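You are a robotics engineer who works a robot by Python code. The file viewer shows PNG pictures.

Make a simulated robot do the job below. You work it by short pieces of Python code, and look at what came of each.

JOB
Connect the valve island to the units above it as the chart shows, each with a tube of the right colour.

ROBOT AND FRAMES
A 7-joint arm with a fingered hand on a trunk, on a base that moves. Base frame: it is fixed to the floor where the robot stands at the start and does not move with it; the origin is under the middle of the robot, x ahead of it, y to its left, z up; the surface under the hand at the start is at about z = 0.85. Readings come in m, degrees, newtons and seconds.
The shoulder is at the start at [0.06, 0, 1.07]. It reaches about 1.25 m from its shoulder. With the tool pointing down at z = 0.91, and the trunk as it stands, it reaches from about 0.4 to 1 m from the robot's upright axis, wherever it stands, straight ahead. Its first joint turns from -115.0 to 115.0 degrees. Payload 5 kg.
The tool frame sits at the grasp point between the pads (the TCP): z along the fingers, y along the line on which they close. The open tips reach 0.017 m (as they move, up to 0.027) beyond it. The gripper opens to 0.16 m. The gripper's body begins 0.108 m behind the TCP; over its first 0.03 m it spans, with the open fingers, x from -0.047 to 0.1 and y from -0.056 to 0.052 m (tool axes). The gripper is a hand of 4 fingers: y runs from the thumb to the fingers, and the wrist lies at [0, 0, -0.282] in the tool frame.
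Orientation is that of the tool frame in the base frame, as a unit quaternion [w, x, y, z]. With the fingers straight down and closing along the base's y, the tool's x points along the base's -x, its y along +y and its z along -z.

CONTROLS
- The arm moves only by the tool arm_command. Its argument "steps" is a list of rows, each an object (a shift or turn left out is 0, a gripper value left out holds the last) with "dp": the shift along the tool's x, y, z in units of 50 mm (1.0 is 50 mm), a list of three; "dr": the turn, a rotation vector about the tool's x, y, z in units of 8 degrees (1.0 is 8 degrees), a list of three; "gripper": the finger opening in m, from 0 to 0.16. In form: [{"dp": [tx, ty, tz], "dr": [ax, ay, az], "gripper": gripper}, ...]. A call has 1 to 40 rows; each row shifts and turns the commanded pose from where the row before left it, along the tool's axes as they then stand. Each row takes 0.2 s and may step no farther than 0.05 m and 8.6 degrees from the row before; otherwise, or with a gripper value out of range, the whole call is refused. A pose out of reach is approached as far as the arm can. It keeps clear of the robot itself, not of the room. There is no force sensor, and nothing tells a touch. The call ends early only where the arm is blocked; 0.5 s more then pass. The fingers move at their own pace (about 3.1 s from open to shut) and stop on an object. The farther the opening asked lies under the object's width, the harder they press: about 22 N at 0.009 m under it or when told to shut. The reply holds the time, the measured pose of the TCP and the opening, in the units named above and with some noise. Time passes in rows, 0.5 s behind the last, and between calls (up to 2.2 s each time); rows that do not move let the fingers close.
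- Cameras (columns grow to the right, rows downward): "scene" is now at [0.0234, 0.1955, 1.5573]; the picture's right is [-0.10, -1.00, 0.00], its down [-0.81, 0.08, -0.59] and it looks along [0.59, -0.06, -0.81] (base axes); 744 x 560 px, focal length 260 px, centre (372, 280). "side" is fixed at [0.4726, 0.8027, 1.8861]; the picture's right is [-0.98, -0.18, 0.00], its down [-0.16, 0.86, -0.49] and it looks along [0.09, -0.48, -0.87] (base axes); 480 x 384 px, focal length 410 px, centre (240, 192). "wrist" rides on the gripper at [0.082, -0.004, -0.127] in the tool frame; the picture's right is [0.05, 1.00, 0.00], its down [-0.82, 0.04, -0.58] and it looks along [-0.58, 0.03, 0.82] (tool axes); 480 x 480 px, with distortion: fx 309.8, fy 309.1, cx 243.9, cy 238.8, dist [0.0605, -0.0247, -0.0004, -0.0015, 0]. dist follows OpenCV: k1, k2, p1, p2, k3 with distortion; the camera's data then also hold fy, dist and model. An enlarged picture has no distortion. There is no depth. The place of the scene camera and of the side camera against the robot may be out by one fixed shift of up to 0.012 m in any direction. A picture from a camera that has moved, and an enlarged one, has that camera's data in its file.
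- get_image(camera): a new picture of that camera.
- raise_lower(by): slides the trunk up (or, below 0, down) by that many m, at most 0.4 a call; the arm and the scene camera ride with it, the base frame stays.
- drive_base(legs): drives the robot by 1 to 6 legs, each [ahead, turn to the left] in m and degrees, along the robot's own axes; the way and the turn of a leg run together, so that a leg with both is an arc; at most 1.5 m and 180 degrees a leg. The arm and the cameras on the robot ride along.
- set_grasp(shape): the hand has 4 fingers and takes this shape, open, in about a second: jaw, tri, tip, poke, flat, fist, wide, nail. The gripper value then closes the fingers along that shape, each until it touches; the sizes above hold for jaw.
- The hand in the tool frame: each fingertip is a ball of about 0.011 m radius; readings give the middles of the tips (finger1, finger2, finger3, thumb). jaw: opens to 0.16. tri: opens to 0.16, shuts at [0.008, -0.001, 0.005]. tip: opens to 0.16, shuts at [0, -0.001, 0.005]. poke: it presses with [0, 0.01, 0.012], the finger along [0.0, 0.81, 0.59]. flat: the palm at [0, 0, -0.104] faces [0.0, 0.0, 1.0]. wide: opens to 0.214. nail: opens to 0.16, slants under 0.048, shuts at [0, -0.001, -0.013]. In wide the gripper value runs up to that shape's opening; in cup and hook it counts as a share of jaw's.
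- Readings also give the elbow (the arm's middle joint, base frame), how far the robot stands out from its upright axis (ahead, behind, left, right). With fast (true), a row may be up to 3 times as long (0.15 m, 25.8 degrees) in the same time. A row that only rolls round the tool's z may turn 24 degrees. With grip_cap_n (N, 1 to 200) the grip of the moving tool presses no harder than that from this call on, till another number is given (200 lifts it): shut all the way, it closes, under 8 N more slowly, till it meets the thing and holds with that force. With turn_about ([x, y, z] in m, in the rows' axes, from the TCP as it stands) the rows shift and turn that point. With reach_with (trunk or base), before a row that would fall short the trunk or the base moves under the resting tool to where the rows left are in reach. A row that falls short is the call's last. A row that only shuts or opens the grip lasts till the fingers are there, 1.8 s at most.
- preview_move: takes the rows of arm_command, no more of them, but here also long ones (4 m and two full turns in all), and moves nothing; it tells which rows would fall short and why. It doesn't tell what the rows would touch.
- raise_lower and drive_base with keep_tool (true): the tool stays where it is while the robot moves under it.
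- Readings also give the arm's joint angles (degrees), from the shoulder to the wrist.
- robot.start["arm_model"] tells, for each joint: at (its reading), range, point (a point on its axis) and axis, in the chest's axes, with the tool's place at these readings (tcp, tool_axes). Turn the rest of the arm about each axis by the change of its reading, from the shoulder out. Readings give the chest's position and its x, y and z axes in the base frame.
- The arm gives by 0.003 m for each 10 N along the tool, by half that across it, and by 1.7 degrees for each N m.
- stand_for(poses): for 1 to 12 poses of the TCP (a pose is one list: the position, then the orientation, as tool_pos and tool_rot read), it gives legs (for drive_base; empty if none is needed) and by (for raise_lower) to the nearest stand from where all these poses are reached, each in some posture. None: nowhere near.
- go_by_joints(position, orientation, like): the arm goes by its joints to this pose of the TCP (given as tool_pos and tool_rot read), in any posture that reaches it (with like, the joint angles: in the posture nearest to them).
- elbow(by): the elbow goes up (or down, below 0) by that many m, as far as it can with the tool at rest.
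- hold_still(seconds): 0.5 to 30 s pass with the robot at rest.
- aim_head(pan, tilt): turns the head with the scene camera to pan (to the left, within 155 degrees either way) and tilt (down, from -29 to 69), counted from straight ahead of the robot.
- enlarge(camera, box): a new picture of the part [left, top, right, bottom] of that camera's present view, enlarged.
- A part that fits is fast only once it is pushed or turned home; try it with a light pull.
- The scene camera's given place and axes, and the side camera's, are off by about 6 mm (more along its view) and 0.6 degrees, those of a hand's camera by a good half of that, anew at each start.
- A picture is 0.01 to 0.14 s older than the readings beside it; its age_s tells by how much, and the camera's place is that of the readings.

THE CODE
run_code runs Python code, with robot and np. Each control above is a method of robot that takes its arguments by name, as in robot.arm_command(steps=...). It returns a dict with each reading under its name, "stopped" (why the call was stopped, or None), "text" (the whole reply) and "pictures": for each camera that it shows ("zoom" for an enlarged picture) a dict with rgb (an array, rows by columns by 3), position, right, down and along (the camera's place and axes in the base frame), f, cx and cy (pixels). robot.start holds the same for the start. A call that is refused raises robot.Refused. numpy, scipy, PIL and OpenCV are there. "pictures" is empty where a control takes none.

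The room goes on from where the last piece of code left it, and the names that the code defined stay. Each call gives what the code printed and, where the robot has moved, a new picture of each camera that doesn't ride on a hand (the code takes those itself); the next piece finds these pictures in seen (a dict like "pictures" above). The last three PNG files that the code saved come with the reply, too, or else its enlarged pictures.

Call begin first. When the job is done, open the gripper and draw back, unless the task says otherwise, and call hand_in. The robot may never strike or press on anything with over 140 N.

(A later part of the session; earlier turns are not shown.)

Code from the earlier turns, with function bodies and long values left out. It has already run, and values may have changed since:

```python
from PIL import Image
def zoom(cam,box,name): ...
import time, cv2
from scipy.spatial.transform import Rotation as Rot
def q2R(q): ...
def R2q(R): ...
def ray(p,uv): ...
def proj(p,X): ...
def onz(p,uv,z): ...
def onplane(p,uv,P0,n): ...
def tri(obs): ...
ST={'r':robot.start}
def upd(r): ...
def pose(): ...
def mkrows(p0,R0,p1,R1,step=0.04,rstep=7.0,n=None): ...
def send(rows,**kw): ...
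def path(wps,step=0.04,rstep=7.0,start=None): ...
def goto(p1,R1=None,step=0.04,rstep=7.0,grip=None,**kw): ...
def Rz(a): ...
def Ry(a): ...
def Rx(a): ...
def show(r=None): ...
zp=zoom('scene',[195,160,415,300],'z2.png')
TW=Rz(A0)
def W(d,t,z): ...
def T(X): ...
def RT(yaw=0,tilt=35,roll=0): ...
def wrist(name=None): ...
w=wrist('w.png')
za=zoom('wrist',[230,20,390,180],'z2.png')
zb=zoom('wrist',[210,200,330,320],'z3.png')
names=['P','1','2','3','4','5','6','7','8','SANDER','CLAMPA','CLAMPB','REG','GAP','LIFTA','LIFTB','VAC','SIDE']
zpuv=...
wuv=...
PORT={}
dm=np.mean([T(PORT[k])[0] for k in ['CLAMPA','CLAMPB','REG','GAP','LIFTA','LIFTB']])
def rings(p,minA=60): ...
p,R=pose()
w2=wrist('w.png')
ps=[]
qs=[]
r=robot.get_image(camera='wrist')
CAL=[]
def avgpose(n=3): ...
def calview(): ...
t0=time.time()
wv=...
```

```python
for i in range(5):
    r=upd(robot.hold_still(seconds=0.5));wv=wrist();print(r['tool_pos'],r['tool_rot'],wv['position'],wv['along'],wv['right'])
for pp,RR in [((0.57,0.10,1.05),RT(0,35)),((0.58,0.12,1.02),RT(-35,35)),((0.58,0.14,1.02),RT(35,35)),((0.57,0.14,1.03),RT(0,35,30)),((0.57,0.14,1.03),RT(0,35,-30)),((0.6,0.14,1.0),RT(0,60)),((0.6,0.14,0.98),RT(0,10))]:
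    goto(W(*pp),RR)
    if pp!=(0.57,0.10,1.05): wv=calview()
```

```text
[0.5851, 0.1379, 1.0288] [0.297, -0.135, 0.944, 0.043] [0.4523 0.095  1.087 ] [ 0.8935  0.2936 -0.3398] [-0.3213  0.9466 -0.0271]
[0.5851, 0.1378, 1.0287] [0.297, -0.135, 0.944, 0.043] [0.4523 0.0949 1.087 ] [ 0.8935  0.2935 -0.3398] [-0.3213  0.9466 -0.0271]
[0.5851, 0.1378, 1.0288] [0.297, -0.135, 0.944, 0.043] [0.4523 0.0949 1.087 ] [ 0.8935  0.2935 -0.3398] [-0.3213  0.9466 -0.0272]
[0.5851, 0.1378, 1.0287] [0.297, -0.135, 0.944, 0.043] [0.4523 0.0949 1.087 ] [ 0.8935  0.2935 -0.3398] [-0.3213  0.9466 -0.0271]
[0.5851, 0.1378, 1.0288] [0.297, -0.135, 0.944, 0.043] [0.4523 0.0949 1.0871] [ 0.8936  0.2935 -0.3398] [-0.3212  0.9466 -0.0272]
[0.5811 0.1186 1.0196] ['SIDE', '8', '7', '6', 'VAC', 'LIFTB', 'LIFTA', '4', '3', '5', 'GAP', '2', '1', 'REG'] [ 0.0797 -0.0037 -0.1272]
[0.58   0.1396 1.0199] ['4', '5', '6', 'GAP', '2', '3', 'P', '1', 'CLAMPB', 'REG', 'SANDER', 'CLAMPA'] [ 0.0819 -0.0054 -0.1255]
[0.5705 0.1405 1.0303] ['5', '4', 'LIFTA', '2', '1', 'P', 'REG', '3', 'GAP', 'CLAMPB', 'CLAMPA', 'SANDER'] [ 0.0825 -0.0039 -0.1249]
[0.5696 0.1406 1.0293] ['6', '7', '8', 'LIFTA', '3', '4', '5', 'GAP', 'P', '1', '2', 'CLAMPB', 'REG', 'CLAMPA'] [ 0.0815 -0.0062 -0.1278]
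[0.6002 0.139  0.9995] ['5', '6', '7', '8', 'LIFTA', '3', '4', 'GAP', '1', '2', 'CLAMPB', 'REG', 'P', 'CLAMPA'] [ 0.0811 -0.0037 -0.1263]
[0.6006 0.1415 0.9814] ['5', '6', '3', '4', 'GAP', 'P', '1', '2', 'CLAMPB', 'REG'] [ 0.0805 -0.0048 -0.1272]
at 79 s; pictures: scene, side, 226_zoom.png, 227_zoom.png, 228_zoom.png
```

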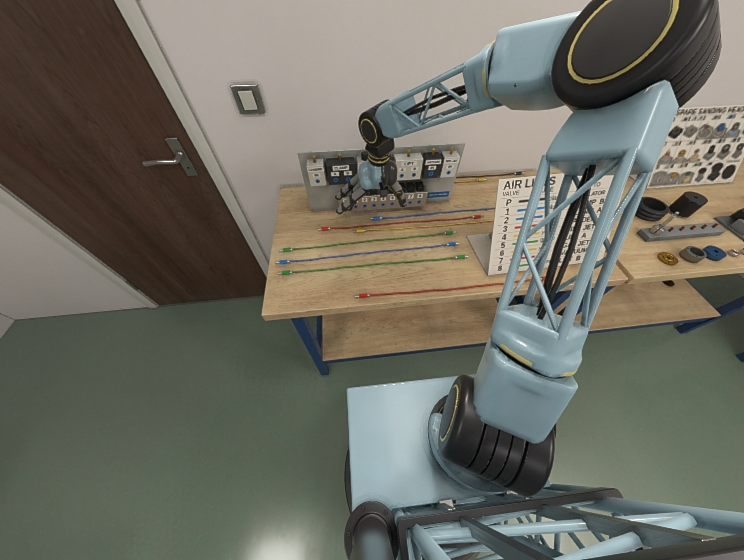

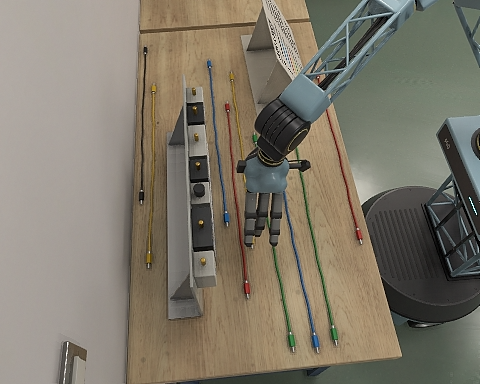

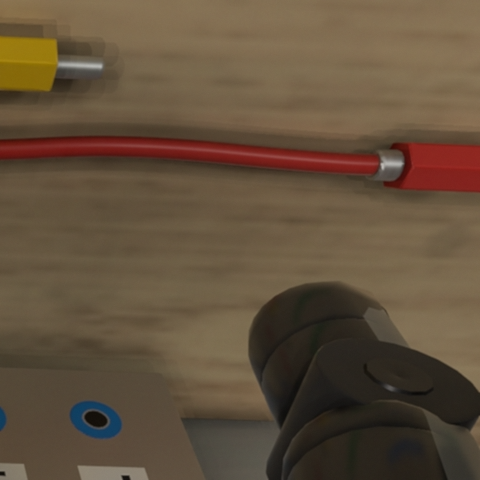

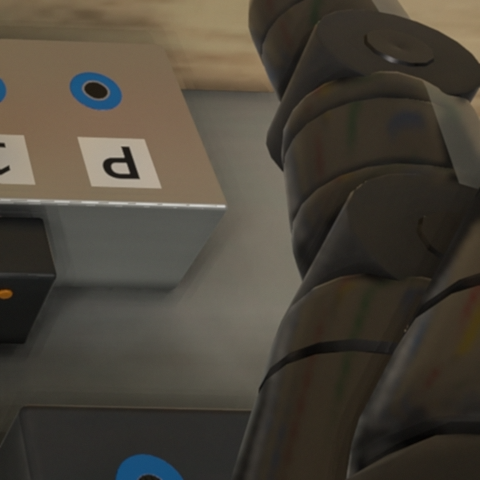

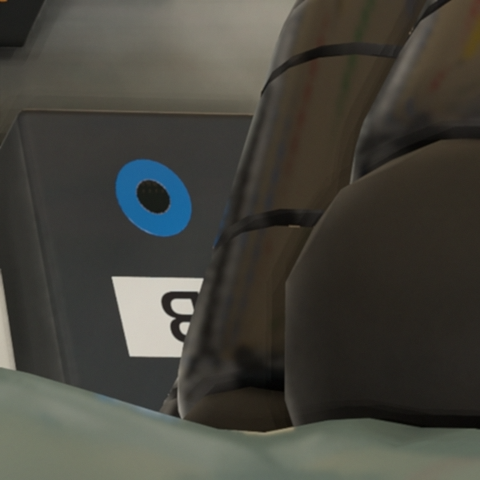

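```python
from scipy.optimize import least_squares
campm=np.mean([c['camp'] for c in CAL],0);camRm=Rot.from_matrix([c['camR'] for c in CAL]).mean().as_matrix()
print(campm,camRm)
def fit(mode):
    def res(x):
        dR=Rot.from_rotvec(x[3:6]).as_matrix();Pp=x[6:].reshape(-1,3);o=[]
        for c in CAL:
            cp,cR=(campm,camRm) if mode=='tool' else (c['camp'],c['camR'])
            C=c['R']@cR;pos=c['p']+c['R']@cp+C@x[:3];C=C@dR
            for k,uv in c['obs'].items():
                v=C.T@(Pp[names.index(k)]-pos);o+=list((v[:2]/v[2]-uv)*v[2]*1000)
        return np.array(o)
    x0=np.r_[np.zeros(6),np.concatenate([PORT[k] for k in names])]
    s=least_squares(res,x0,loss='soft_l1',f_scale=0.5,x_scale=0.001)
    e=res(s.x);print(mode,'rms',np.sqrt(np.mean(e**2)),'med',np.median(abs(e)),s.x[:3],np.degrees(s.x[3:6]))
    return s.x
xa=fit('tool');xb=fit('cam')
for i,k in enumerate(names): print(k,T(xa[6+3*i:9+3*i]),T(xb[6+3*i:9+3*i]))
Image.fromarray(wv['rgb']).save('w.png')
```

```text
[ 0.0813 -0.0049 -0.1265] [[ 0.0518 -0.8158 -0.576 ]
 [ 0.9987  0.0424  0.0297]
 [ 0.0002 -0.5767  0.8169]]
tool rms 0.44792116606323473 med 0.25959420078131523 [-0.0003 -0.0008 -0.0007] [-0.2149 -0.1883  0.4131]
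cam rms 0.6874553199398439 med 0.35688576055799703 [-0.0037  0.0009 -0.0002] [-0.2601  0.5239  0.021 ]
P [0.7072 0.2437 0.8952] [0.7053 0.2429 0.8974]
1 [0.7071 0.2077 0.8951] [0.707  0.2076 0.8966]
2 [0.7072 0.1718 0.895 ] [0.7068 0.1716 0.8972]
3 [0.707  0.1358 0.8949] [0.7077 0.1357 0.8968]
4 [0.7071 0.0999 0.8948] [0.7084 0.0998 0.8968]
5 [0.707  0.0639 0.8948] [0.709  0.0638 0.8967]
6 [0.7073 0.0279 0.8944] [0.7101 0.0277 0.8963]
7 [ 0.7074 -0.0083  0.8943] [ 0.7105 -0.0087  0.8963]
8 [ 0.7075 -0.0443  0.8941] [ 0.7114 -0.0449  0.8961]
SANDER [0.7058 0.3337 1.0156] [0.703  0.3323 1.0165]
CLAMPA [0.7062 0.2712 1.0152] [0.7043 0.2707 1.0164]
CLAMPB [0.7064 0.2274 1.0151] [0.705  0.2271 1.0164]
REG [0.7065 0.1646 1.0149] [0.7063 0.1647 1.0165]
GAP [0.7067 0.0997 1.0148] [0.7081 0.1    1.0163]
LIFTA [0.7072 0.0366 1.0145] [0.7096 0.0368 1.0162]
LIFTB [ 0.7068 -0.0074  1.0148] [ 0.711  -0.0077  1.0166]
VAC [ 0.7069 -0.0705  1.0149] [ 0.7117 -0.0712  1.0174]
SIDE [ 0.7068 -0.1354  1.0149] [ 0.7131 -0.1372  1.0174]
at 79 s; pictures: w.png
```

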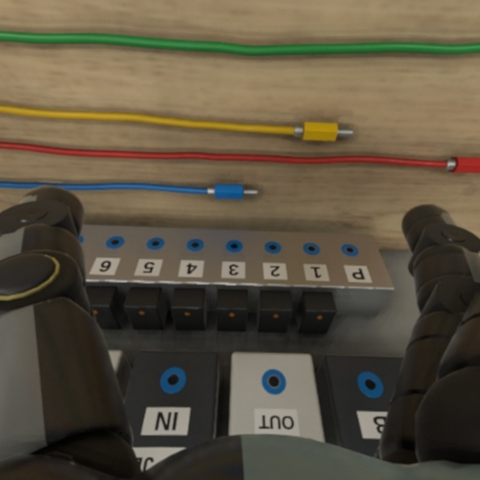

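```python
HE_p=campm+camRm@xa[:3];HE_R=camRm@Rot.from_rotvec(xa[3:6]).as_matrix()
for i,k in enumerate(names): PORT[k]=xa[6+3*i:9+3*i]
def fixcam(p):
    tp,R=pose();C=R@HE_R;p=dict(p);p['position']=tp+R@HE_p;p['right'],p['down'],p['along']=C.T;p['tp']=tp;p['tR']=R;return p
def wrist(name=None):
    p=fixcam(robot.get_image(camera='wrist')['pictures']['wrist'])
    if name: Image.fromarray(p['rgb']).save(name)
    return p
def zoom(cam,box,name=None):
    p=robot.enlarge(camera=cam,box=[float(b) for b in box])['pictures']['zoom']
    if cam=='wrist': p=fixcam(p)
    if name: Image.fromarray(p['rgb']).save(name)
    return p
def grip(g,n=1,**kw):
    return upd(robot.arm_command(steps=[{'gripper':float(g)}]*n,**kw))
goto(W(0.52,0.14,1.03),RT(0,45))
for sh in ['tri','nail','tip']:
    upd(robot.set_grasp(shape=sh))
    for g in (0.04,0.014):
        r=grip(g,2);print(sh,g,r['opening'],r['fingertips'])
    wrist(sh+'.png')
```

```text
tri 0.04 0.0399 [[0.0305, 0.0292, 0.0069], [-0.0003, 0.0294, 0.0057], [-0.0305, 0.1249, -0.0153], [0.0006, -0.0334, 0.0038]]
tri 0.014 0.015 [[0.0297, 0.0173, 0.0063], [-0.0004, 0.0158, 0.0058], [-0.0293, 0.1229, -0.0134], [0.0, -0.0196, 0.0041]]
nail 0.04 0.0436 [[0.0302, 0.1249, -0.0153], [0.0004, 0.0292, -0.0114], [-0.0294, 0.1202, -0.0111], [0.0004, -0.0349, -0.0139]]
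nail 0.014 0.013 [[0.0306, 0.1229, -0.0142], [-0.0003, 0.0166, -0.0112], [-0.0307, 0.1252, -0.0146], [0.0, -0.0201, -0.0137]]
tip 0.04 0.0405 [[0.0293, 0.1248, -0.0147], [0.0, 0.0301, 0.0065], [-0.03, 0.1251, -0.0154], [-0.0004, -0.0323, 0.0035]]
tip 0.014 0.0119 [[0.0302, 0.1227, -0.0115], [0.0, 0.0163, 0.0061], [-0.0299, 0.1253, -0.0148], [-0.0005, -0.0187, 0.0045]]
at 99 s; pictures: scene, side, tri.png, nail.png, tip.png
```

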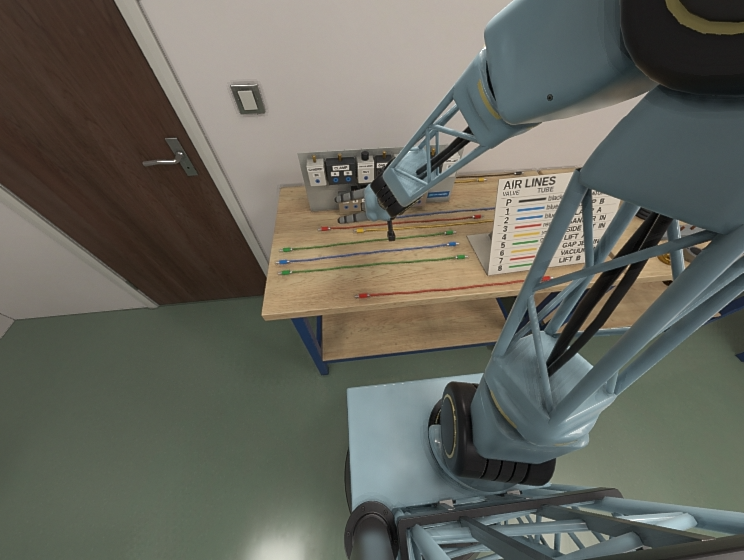

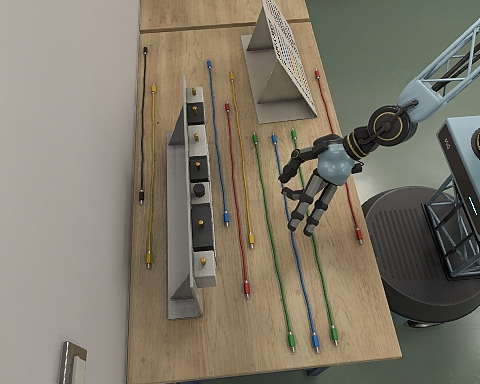

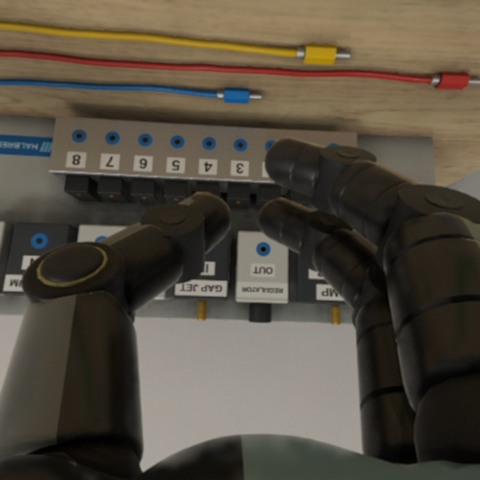

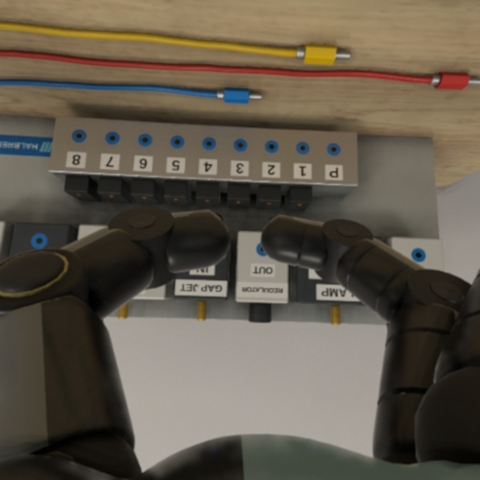

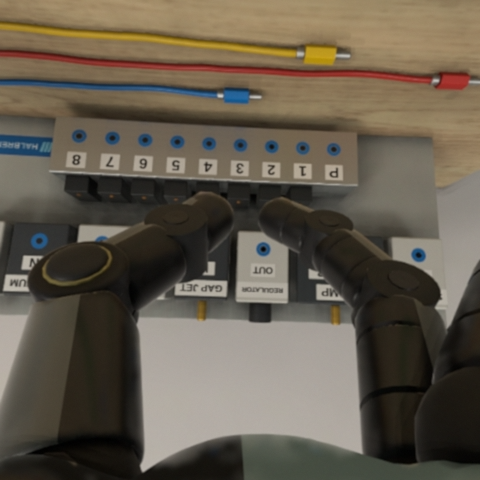

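```python
goto(W(0.52,0.14,1.05),RT(-45,40),grip=0.06)
goto(W(0.52,-0.06,0.92),RT(-90,35));show()
wa=wrist('w.png')
```

```text
clock 103.4; tool_pos [0.518, 0.0877, 0.9208]; tool_rot [0.241, 0.573, 0.762, -0.183]; opening 0.0588; joint angles [7.6, 31.7, 17.0, 109.6, -53.4, 59.5, 43.6]; elbow [0.1894, 0.0699, 1.4717]; chest position [-0.1595, 0.0003, 1.0702];
at 103 s; pictures: scene, side, w.png
```

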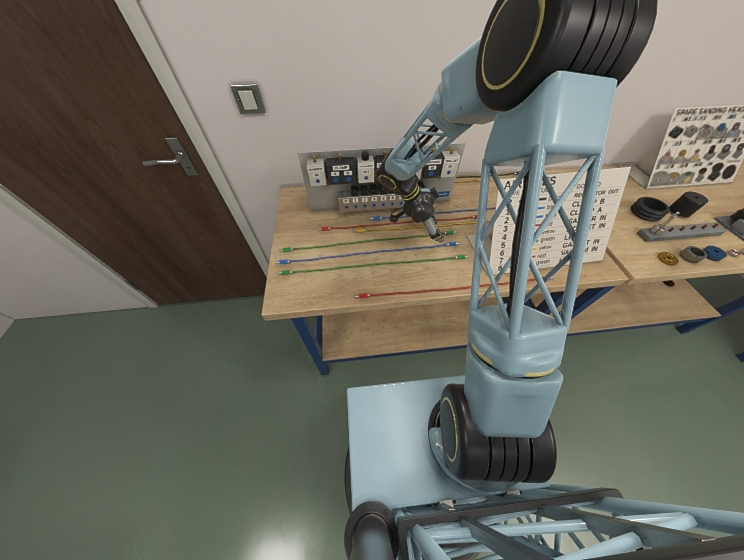

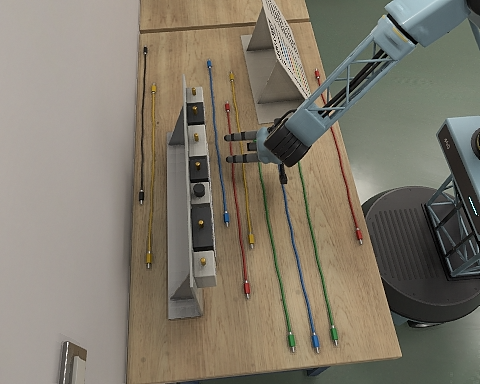

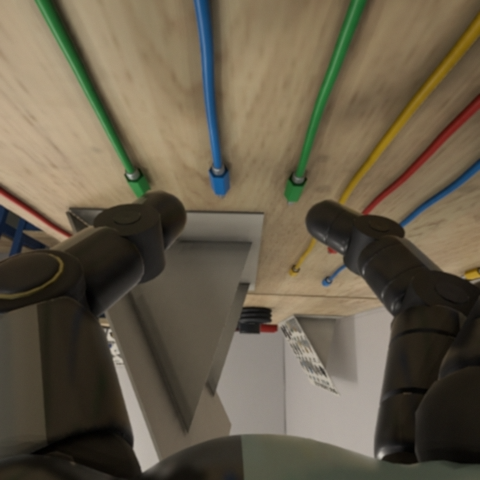

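```python
za=zoom('wrist',[200,140,320,260],'z1.png')
goto(W(0.52,-0.10,0.93),RT(-90,-10));show()
wb=wrist('w.png')
X=onz(za,(385,185),0.857);print(T(X));u,v=proj(wb,X);print(u,v)
zb=zoom('wrist',[u-95,v-65,u+35,v+65],'z2.png')
```

```text
clock 106.9; tool_pos [0.5265, 0.0498, 0.9295]; tool_rot [-0.068, 0.594, 0.8, 0.052]; opening 0.0588; joint angles [26.3, 28.8, 11.9, 104.5, 5.0, 50.0, -19.9]; elbow [0.1731, -0.0278, 1.486]; chest position [-0.1598, 0.0003, 1.0703]; 
[ 0.562  -0.1337  0.857 ]
299.0166675269353 232.16881907080563
at 107 s; pictures: scene, side, z1.png, w.png, z2.png
```

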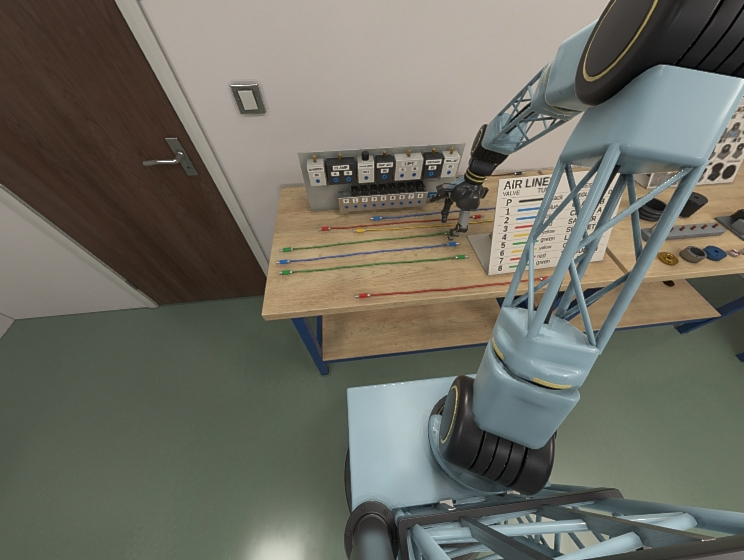

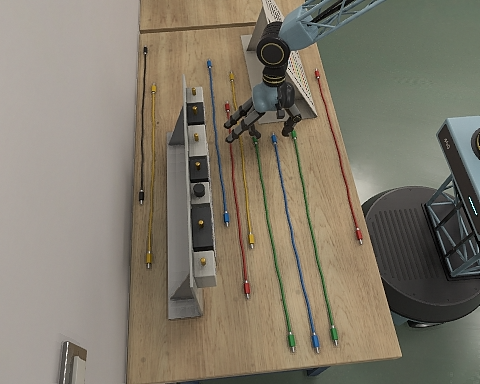

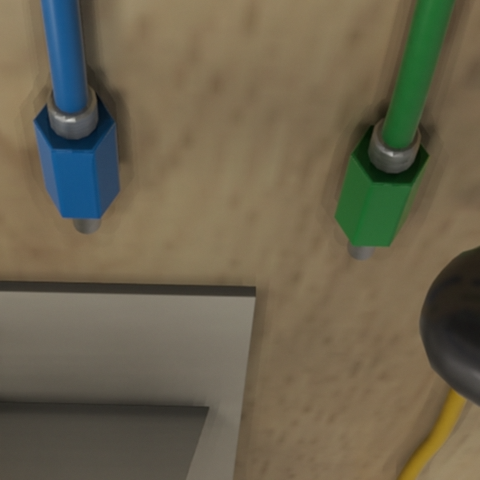

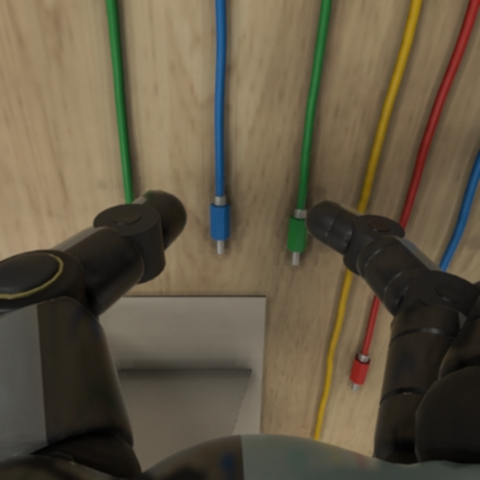

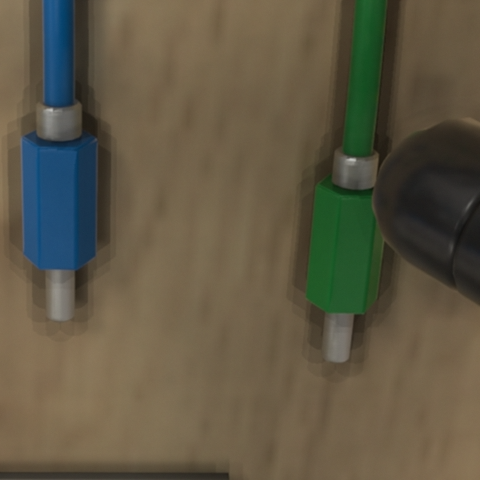

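```python
for nm,a,b in [('rearL',(35,121),(23,139)),('rearR',(117,125),(97,140)),('rearTL',(53,151),(39,146)),('rearTR',(95,152),(76,146)),('frontTL',(61,217),(42,269)),('frontTR',(100,219),(79,269)),('frontR',(120,188),(96,259)),('tip',(87,220),(61,315)),('fer',(72,101),(60,105))]:
    X,e=tri([(za,a),(zb,b)]);print(nm,T(X),np.round(e,4))
for a,b in [((255,287),(228,473))]:
    X,e=tri([(za,a),(zb,b)]);print('plate',T(X),np.round(e,4))
print(T(onz(zb,(45,50),0.857))-T(onz(zb,(75,50),0.857)),T(onz(zb,(47,290),0.857))-T(onz(zb,(75,290),0.857)),T(onz(zb,(37,120),0.857))-T(onz(zb,(82,120),0.857)))
```

```text
rearL [ 0.4954 -0.1153  0.8572] [0.0001 0.0001]
rearR [ 0.5099 -0.1146  0.8578] [0.0001 0.0001]
rearTL [ 0.499  -0.1142  0.8639] [0. 0.]
rearTR [ 0.5062 -0.1139  0.8639] [0.0002 0.0002]
frontTL [ 0.4994 -0.1402  0.8634] [0.0004 0.0004]
frontTR [ 0.507  -0.1397  0.8638] [0.0003 0.0003]
frontR [ 0.5104 -0.141   0.856 ] [0.0001 0.0001]
tip [ 0.5034 -0.154   0.8567] [0.0001 0.0001]
fer [ 0.5024 -0.1081  0.8574] [0.0001 0.0001]
plate [ 0.5425 -0.1964  0.8513] [0. 0.]
[-0.0056 -0.0003  0.    ] [-0.0058 -0.0003  0.    ] [-0.0087 -0.0004  0.    ]
at 107 s; pictures: none, as the robot has not moved
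```

```python
ZP=0.8572;ZT=0.8507
PC=np.array([0,-0.0012,0.005])
tipg=onz(zb,(337,358),ZP);ferg=onz(zb,(357,152),ZP);print(T(tipg),T(ferg),np.linalg.norm(tipg-ferg))
ax=(tipg-ferg)/np.linalg.norm(tipg-ferg);yaw=np.degrees(np.arctan2(T(ax)[1],T(ax)[0]));print(yaw)
G=tipg-ax*(0.014+0.018)
Rg=RT(yaw,42,4)
def tcp_for(c,R): return np.array(c)-R@PC
goto(tcp_for(G+[0,0,0.04],Rg),Rg,grip=0.032);show()
goto(tcp_for(G+[0,0,0.015],Rg),Rg,step=0.01);show()
p,R=pose();print(T(p+R@PC-G),[T(p+R@np.array(f)) for f in ST['r']['fingertips']])
wc=wrist('w.png');zc=zoom('wrist',[184,140,304,260],'z1.png')
u,v=proj(seen['side'],G);zs=zoom('side',[u-50,v-30,u+50,v+50],'z2.png')
```

```text
[ 0.5625 -0.1614  0.8572] [ 0.5607 -0.1148  0.8572] 0.046559515652448556
-87.69562913141256
clock 109.0; tool_pos [0.575, 0.0368, 0.9006]; tool_rot [0.308, 0.556, 0.751, -0.179]; opening 0.032; joint angles [-18.1, 36.8, -21.0, 108.1, -46.4, 42.3, 37.0]; elbow [0.181, 0.1882, 1.4458]; chest position [-0.1596, 0.0004, 1.0703]; 
clock 110.0; tool_pos [0.575, 0.0353, 0.8754]; tool_rot [0.308, 0.556, 0.748, -0.188]; opening 0.032; joint angles [-18.5, 39.6, -21.3, 107.7, -46.6, 41.4, 38.7]; elbow [0.1943, 0.202, 1.4284]; chest position [-0.1595, 0.0005, 1.0703]; 
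[-0.0002 -0.001   0.0144] [array([ 0.6871, -0.0903,  0.8746]), array([ 0.5897, -0.1307,  0.873 ]), array([ 0.6831, -0.1368,  0.9124]), array([ 0.5334, -0.1307,  0.8709])]
at 110 s; pictures: scene, side, w.png, z1.png, z2.png
```

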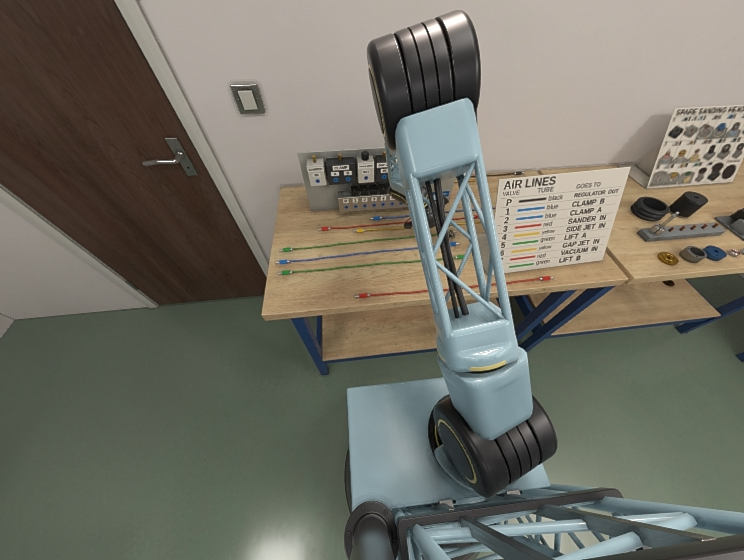

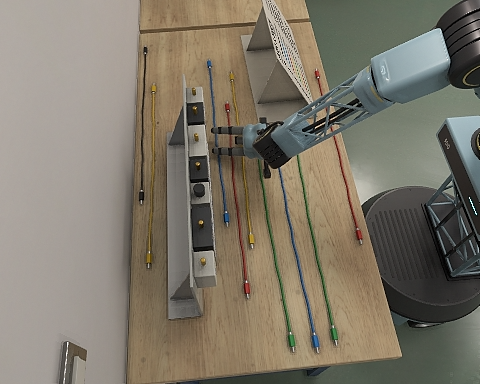

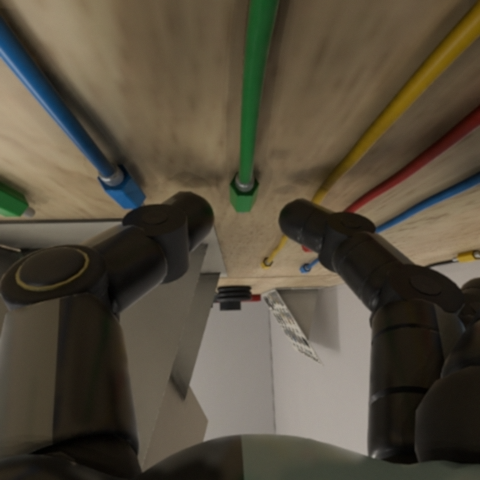

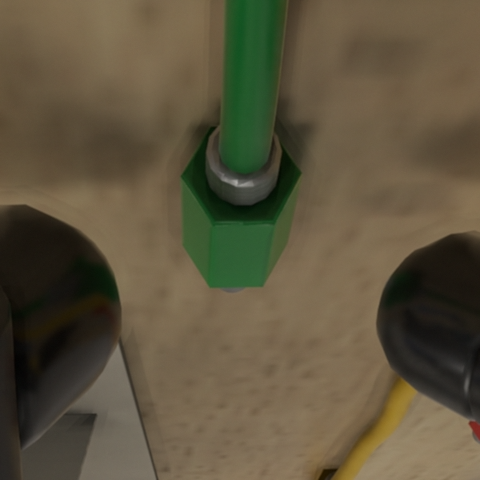

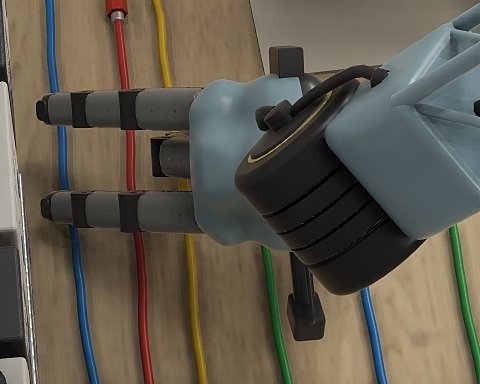

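```python
goto(tcp_for(G+[0,0,0.0045],Rg),Rg,step=0.005,grip=0.026);show()
p,R=pose();print(T(p+R@PC-G),[T(p+R@np.array(f)) for f in ST['r']['fingertips']])
zc=zoom('wrist',[184,150,304,270],'z1.png')
r=grip(0.0,2);print(r['opening'],r['fingertips']);show()
zc2=zoom('wrist',[184,150,304,270],'z2.png')
p,R=pose()
goto(p+[0,0,0.04],R,step=0.008);show()
zc3=zoom('wrist',[184,150,304,270],'z3.png')
```

```text
clock 110.8; tool_pos [0.5736, 0.0376, 0.869]; tool_rot [0.312, 0.554, 0.75, -0.184]; opening 0.025; joint angles [-19.1, 40.2, -21.8, 108.1, -47.4, 40.4, 39.9]; elbow [0.1969, 0.2051, 1.4252]; chest position [-0.1619, 0.0012, 1.0694]; 
[-0.0009  0.0016  0.008 ] [array([ 0.6801, -0.0904,  0.8645]), array([ 0.5775, -0.1263,  0.8675]), array([ 0.6769, -0.136 ,  0.9034]), array([ 0.5389, -0.1275,  0.8651])]
0.004 [[0.0307, 0.1189, -0.0093], [0.0001, 0.0058, 0.0038], [-0.0302, 0.1115, -0.0035], [0.0003, -0.0105, 0.0019]]
clock 112.5; tool_pos [0.5753, 0.0383, 0.8703]; tool_rot [0.313, 0.555, 0.749, -0.182]; opening 0.004; joint angles [-19.1, 40.1, -21.9, 108.2, -47.5, 40.0, 40.3]; elbow [0.1969, 0.2051, 1.4252]; chest position [-0.1617, 0.0013, 1.0691]; 
clock 114.5; tool_pos [0.5744, 0.037, 0.9061]; tool_rot [0.311, 0.555, 0.749, -0.182]; opening 0.0001; joint angles [-18.7, 36.5, -21.5, 108.1, -46.3, 42.6, 36.8]; elbow [0.1794, 0.1907, 1.4489]; chest position [-0.1591, 0.0013, 1.0703];
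at 115 s; pictures: scene, side, z1.png, z2.png, z3.png
```

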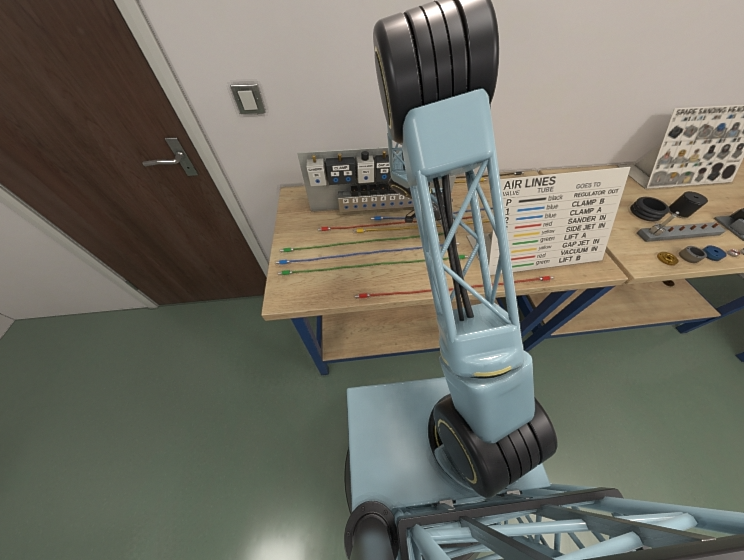

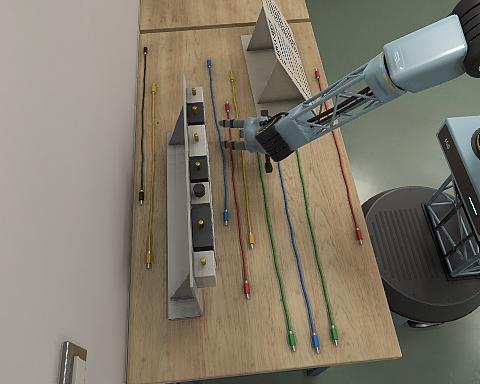

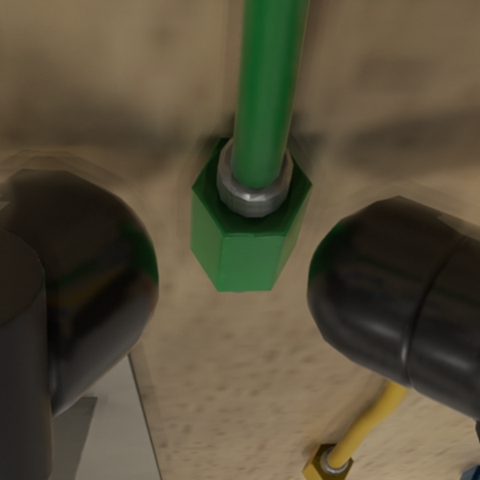

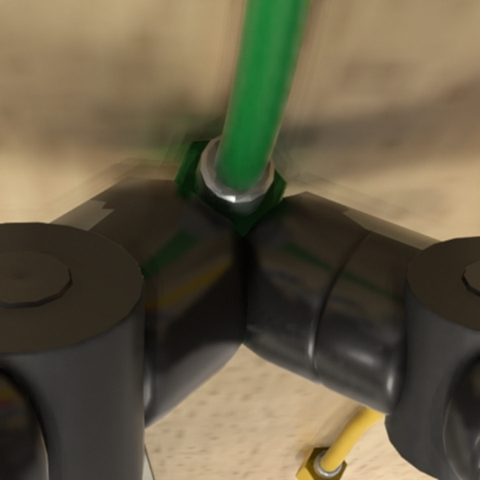

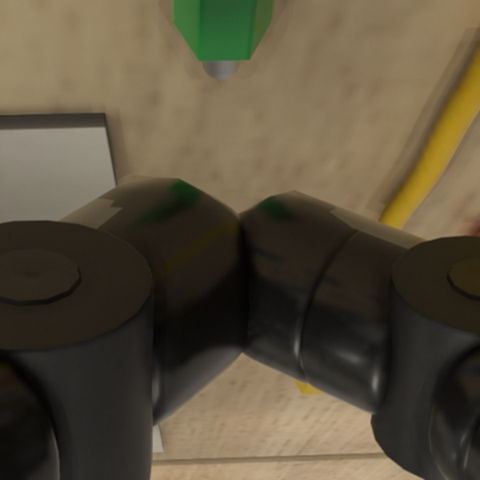

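```python
from scipy.optimize import minimize
# commanded pose tracking
def sync(): ST['cmd']=pose()
def go(wps,step=0.04,rstep=7.0,grip=None,fresh=True,**kw):
    if fresh: sync()
    rows=path(wps,step,rstep,start=ST['cmd'])
    if grip is not None: rows[0]['gripper']=float(grip)
    r=send(rows,**kw);p,R=wps[-1]
    Rl=[w_[1] for w_ in wps if w_[1] is not None]
    ST['cmd']=(np.array(p,float),Rl[-1] if Rl else ST['cmd'][1])
    if r['stopped']: sync()
    return r
def goto(p1,R1=None,**kw): return go([(p1,R1)],**kw)
def shift(dv,step=0.005,**kw):
    p,R=ST['cmd'];return go([(p+np.array(dv),R)],step=step,fresh=False,**kw)
def lag():
    p,R=pose();pc,Rc=ST['cmd'];return T(p-pc)*1000,np.degrees(T(Rot.from_matrix(R@Rc.T).as_rotvec()))
BL=0.026;SL=0.0138;RC=0.0074;FL=0.0062
def plugframe(ax,roll=0):
    ax=np.array(ax)/np.linalg.norm(ax);y=np.cross([0,0,1.],ax);y/=np.linalg.norm(y);z=np.cross(ax,y)
    return np.stack([ax,y,z],1)@Rx(roll)
def ringpts(x,r,n,ph=0): 
    a=np.radians(ph)+np.arange(n)*2*np.pi/n;return np.stack([np.full(n,x),r*np.cos(a),r*np.sin(a)],1)
# plug frame: origin at the front face of the sleeve, x toward the stub tip
BODY=np.vstack([ringpts(0,RC,6),ringpts(-BL,RC,6)]);STUB=np.vstack([ringpts(0,.0029,16),ringpts(SL,.0029,16)]);FER=np.vstack([ringpts(-BL,.00435,16),ringpts(-BL-FL,.00435,16)])
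def hull(p,pts,o,F):
    uv=proj(p,o+pts@F.T)-0.5;return cv2.convexHull((uv*16).astype(np.int32))
def cprob(rgb,col):
    im=cv2.GaussianBlur(rgb.astype(np.float32),(0,0),1.0)+2;r,g,b=im[...,0],im[...,1],im[...,2];s=r+g+b
    sg=lambda x,w:1/(1+np.exp(-np.clip(x/w,-20,20)))
    if col=='green': return sg((g-r)/(g+r)-0.15,0.04)
    if col=='blue': return sg((b-r)/(b+r)-0.2,0.05)
    if col=='red': return sg((r-g)/(r+g)-0.33,0.04)
    if col=='yellow': return sg((g-b)/(g+b)-0.42,0.04)*sg(0.25-(r-g)/(r+g),0.03)*sg((r-g)/(r+g)+0.03,0.02)
    if col=='black': return sg(150-s,15)*sg(0.2-abs(r-b)/(r+b),0.04)
    if col=='metal': return sg(0.11-abs(r-b)/(r+b),0.02)*sg(s-150,20)*sg(0.1-abs(g-r)/(g+r),0.02)
def polymask(shape,h):
    m=np.zeros(shape,np.uint8);cv2.fillConvexPoly(m,h,255,cv2.LINE_AA,4);return m.astype(np.float32)/255
def drawplug(p,o,F,name=None,extra=()):
    im=p['rgb'].copy();uv=((proj(p,o+BODY@F.T)-0.5)*16).astype(int)
    for i in range(6):
        for a,b in ((i,(i+1)%6),(6+i,6+(i+1)%6),(i,i+6)): cv2.line(im,tuple(uv[a]),tuple(uv[b]),(255,255,255),1,cv2.LINE_AA,4)
    for pts in (STUB,FER): cv2.polylines(im,[hull(p,pts,o,F)],True,(255,0,255),1,cv2.LINE_AA,4)
    for X in extra:
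        u,v=proj(p,X);cv2.drawMarker(im,(int(u),int(v)),(0,255,255),cv2.MARKER_CROSS,14,1)
    if name: Image.fromarray(im).save(name)
    return im
def hdir(yaw,pitch=0): return TW@np.array([np.cos(np.radians(yaw))*np.cos(np.radians(pitch)),np.sin(np.radians(yaw))*np.cos(np.radians(pitch)),np.sin(np.radians(pitch))])
def zoomat(cam,X,half=45,name=None,ref=None):
    ref=ref or (wrist() if cam=='wrist' else robot.get_image(camera=cam)['pictures'][cam])
    H,Wd=ref['rgb'].shape[:2];u,v=proj(ref,X);hx=half*Wd/H;u=np.clip(u,hx,Wd-hx);v=np.clip(v,half,H-half)
    return zoom(cam,[u-hx,v-half,u+hx,v+half],name)
def findplug(o0,yaw0,col,name='f.png',search=0.012,z=None):
    p=z or zoomat('wrist',o0-hdir(yaw0)*0.008,60)
    c=cprob(p['rgb'],col)*2-1;mt=cprob(p['rgb'],'metal')*2-1;sh=c.shape
    def mk(x): return np.array([o0[0]+x[0]/1000,o0[1]+x[1]/1000,ZP]),plugframe(hdir(yaw0+x[2]*3))
    def cost(x):
        o,F=mk(x);b=polymask(sh,hull(p,BODY,o,F));f=polymask(sh,hull(p,FER,o,F));s=polymask(sh,hull(p,STUB,o,F))
        return -((b*(1-f)*c).sum()+0.5*(s*(1-b)*mt).sum()+0.3*(f*mt).sum())/(b*(1-f)).sum()
    g=np.arange(-search*1000,search*1000+1,4)
    best=sorted([(cost([a,b,0]),a,b) for a in g for b in g])[:2]
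    ss=[minimize(cost,[a,b,0],method='Nelder-Mead',options=dict(initial_simplex=np.array([a,b,0])+np.vstack([np.zeros(3),np.eye(3)*2.5]),xatol=0.05,fatol=1e-4)) for _,a,b in best]
    s=min(ss,key=lambda s:s.fun);o,F=mk(s.x);drawplug(p,o,F,name)
    print('plug',col,T(o),'yaw',round(yaw0+s.x[2]*3,1),'score',round(-s.fun,2));return o,yaw0+s.x[2]*3
Rg=RT(yaw,27,0)
goto(tcp_for(G+[0,0,0.04],Rg),Rg,grip=0.032)
og,yaw=findplug(tipg-ax*SL,yaw,'green')
wc=wrist('w.png');print(ST['r']['fingertips'])
```

```text
plug green [ 0.5614 -0.1467  0.8572] yaw -87.8 score 0.74
[[0.0296, 0.1244, -0.0145], [-0.0002, 0.0261, 0.0062], [-0.0298, 0.125, -0.0146], [-0.0005, -0.0276, 0.0043]]
at 116 s; pictures: scene, side, f.png, w.png
```

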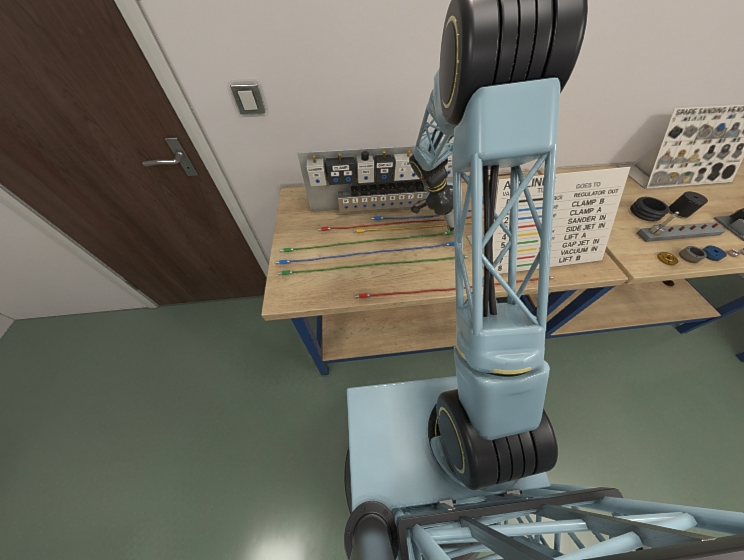

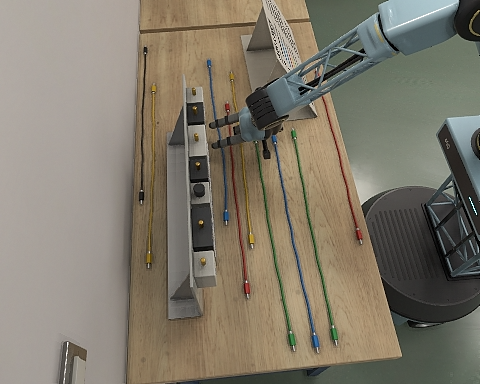

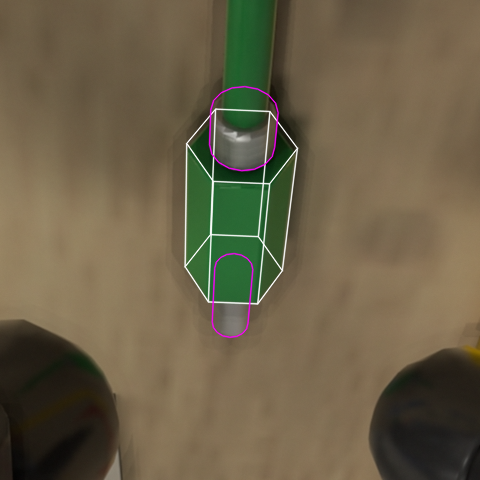

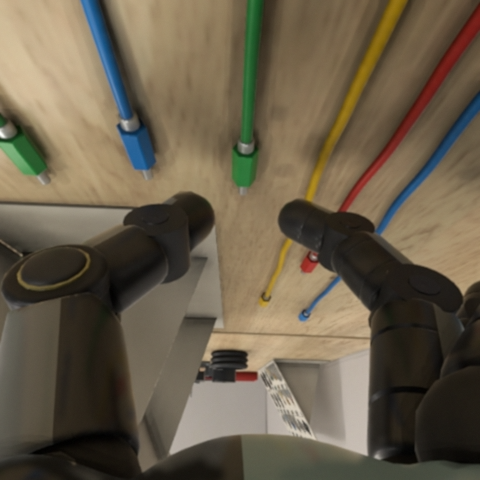

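```python
G=og-hdir(yaw)*0.017
Rg=RT(yaw,26,1)
goto(tcp_for(G+[0,0,0.012],Rg),Rg,step=0.01,grip=0.026);print(lag())
for i in range(6):
    shift([0,0,-0.0015]);p,R=pose();print(round((ST['cmd'][0]+R@PC)[2],4),round((p+R@PC)[2],4),lag(),ST['r']['chest position'],[round((p+R@np.array(f))[2],4) for f in ST['r']['fingertips']])
    if lag()[0][2]>2.2: break
zc=zoom('wrist',[184,150,304,270],'z1.png')
```

```text
(array([0.9397, 0.3855, 0.7858]), array([0.2915, 0.3238, 0.1167]))
0.8677 0.8676 (array([ 0.7038, -0.0665, -0.1142]), array([0.2915, 0.3238, 0.1167])) [-0.1591, 0.0013, 1.0703] [np.float64(0.8736), np.float64(0.8674), np.float64(0.8988), np.float64(0.869)]
0.8662 0.8665 (array([0.5277, 0.4015, 0.2858]), array([0.2915, 0.3238, 0.1167])) [-0.159, 0.0013, 1.0703] [np.float64(0.8725), np.float64(0.8663), np.float64(0.8977), np.float64(0.8679)]
0.8647 0.8665 (array([0.9556, 0.7975, 1.7858]), array([0.2064, 0.4319, 0.1858])) [-0.1593, 0.0012, 1.0703] [np.float64(0.8722), np.float64(0.8663), np.float64(0.8975), np.float64(0.8679)]
0.8632 0.8664 (array([0.7916, 0.9495, 3.1858]), array([0.03  , 0.2946, 0.2143])) [-0.1594, 0.0012, 1.0704] [np.float64(0.8723), np.float64(0.8663), np.float64(0.8977), np.float64(0.8678)]
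at 120 s; pictures: scene, side, z1.png
```

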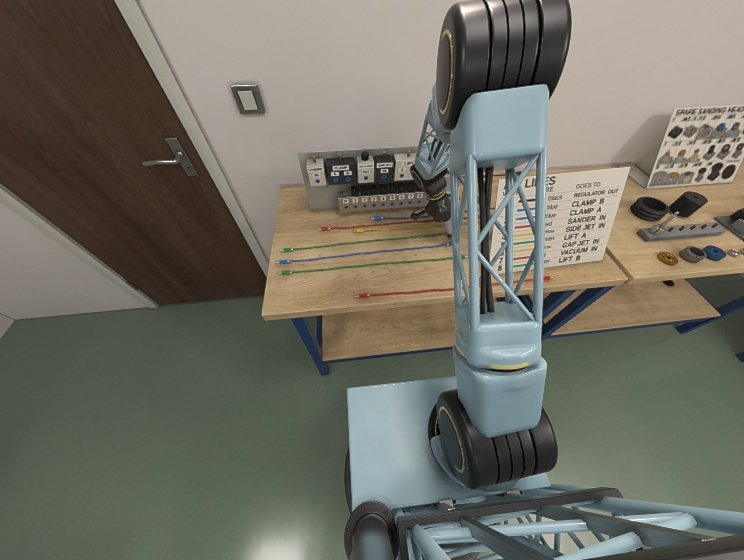

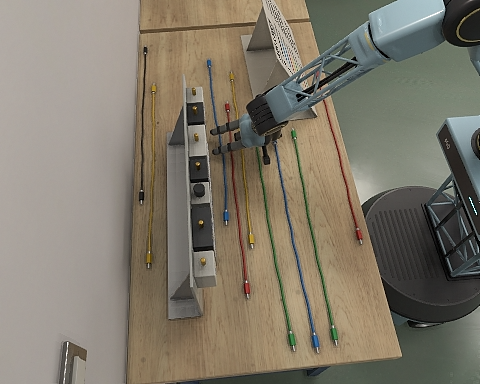

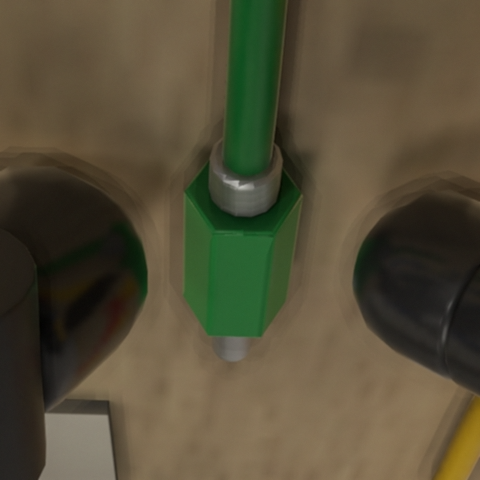

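```python
shift([0,0,0.001])
r=grip(0.0,2,grip_cap_n=6);print(r['opening'],r['fingertips'],lag())
zc2=zoom('wrist',[184,150,304,270],'z2.png')
shift([0,0,0.02],step=0.004);print(ST['r']['opening'],lag())
zc3=zoom('wrist',[184,150,304,270],'z3.png')
```

```text
0.0037 [[0.0293, 0.1101, -0.0043], [0.0003, 0.0109, 0.006], [-0.0297, 0.1109, -0.0036], [0.0002, -0.0162, 0.0047]] (array([0.5316, 1.1295, 2.3858]), array([0.2033, 0.2552, 0.131 ]))
0.0006 (array([ 0.8075,  1.3615, -1.1142]), array([0.2523, 0.0105, 0.1882]))
at 124 s; pictures: scene, side, z2.png, z3.png
```

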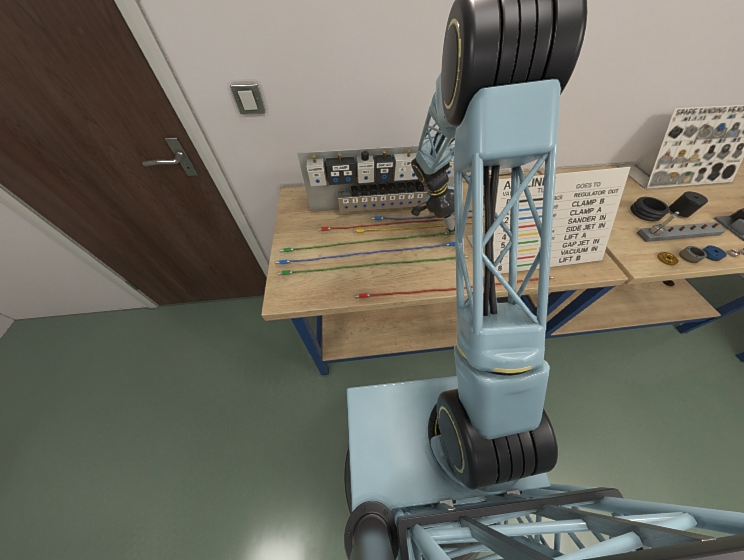

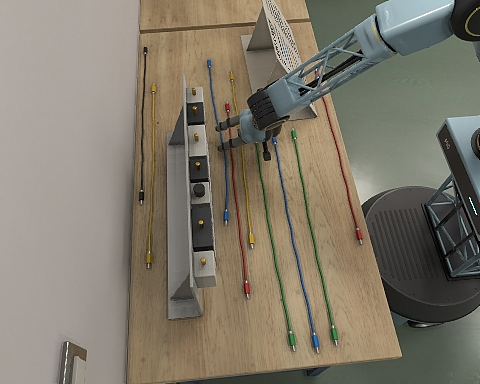

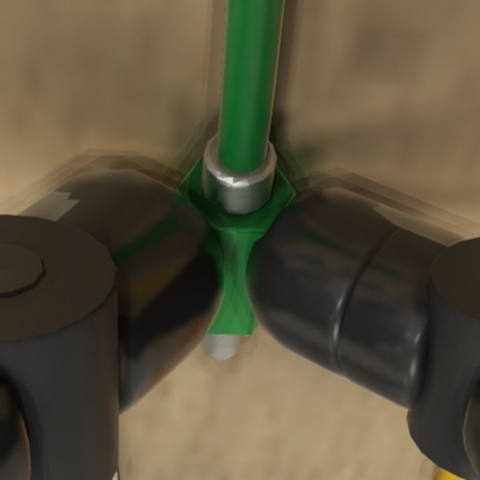

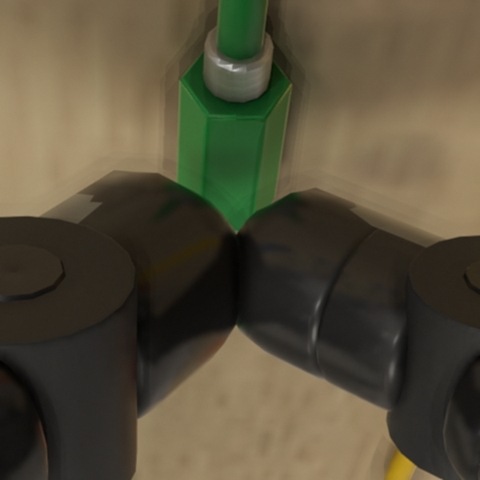

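```python
p,R=pose()
go([(W(0.52,-0.1,1.03),RT(-90,26)),(W(0.5,0.3,1.03),RT(0,26)),(W(0.62,0.44,0.92),RT(0,26))],grip=0.026,grip_cap_n=200)
def probe(d,t,R,z0=0.872,dz=0.0015,n=12):
    goto(tcp_for(W(d,t,z0+0.01),R),R);shift([0,0,-0.01]);l0=lag()[0][2];out=[]
    for i in range(n):
        shift([0,0,-dz]);p,R_=pose();out.append(round((p+R_@PC)[2],4))
        if lag()[0][2]-l0>2.5: break
    print(out,[round(float((p+R_@np.array(f))[2]),4) for f in ST['r']['fingertips']],lag())
for tl in (26,0):
    probe(0.62,0.44,RT(0,tl))
    zoomat('side',W(0.62,0.46,0.87),35,'s%d.png'%tl)
    if tl==0: zoomat('scene',W(0.62,0.46,0.88),45,'c.png')
    shift([0,0,0.02],step=0.02)
```

```text
[np.float64(0.8697), np.float64(0.8702), np.float64(0.8688), np.float64(0.866), np.float64(0.8661), np.float64(0.8662)] [0.8691, 0.8649, 0.8985, 0.8664] (array([-1.4069,  0.7698,  3.206 ]), array([ 0.0619, -0.2843,  0.1742]))
[np.float64(0.8718), np.float64(0.8697), np.float64(0.8701), np.float64(0.8666), np.float64(0.866), np.float64(0.8649), np.float64(0.8647), np.float64(0.8646)] [0.8818, 0.8632, 0.8851, 0.865] (array([-0.4349,  1.6184,  4.6   ]), array([-0.3565, -0.0648,  0.075 ]))
at 144 s; pictures: scene, side, s26.png, s0.png, c.png
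```

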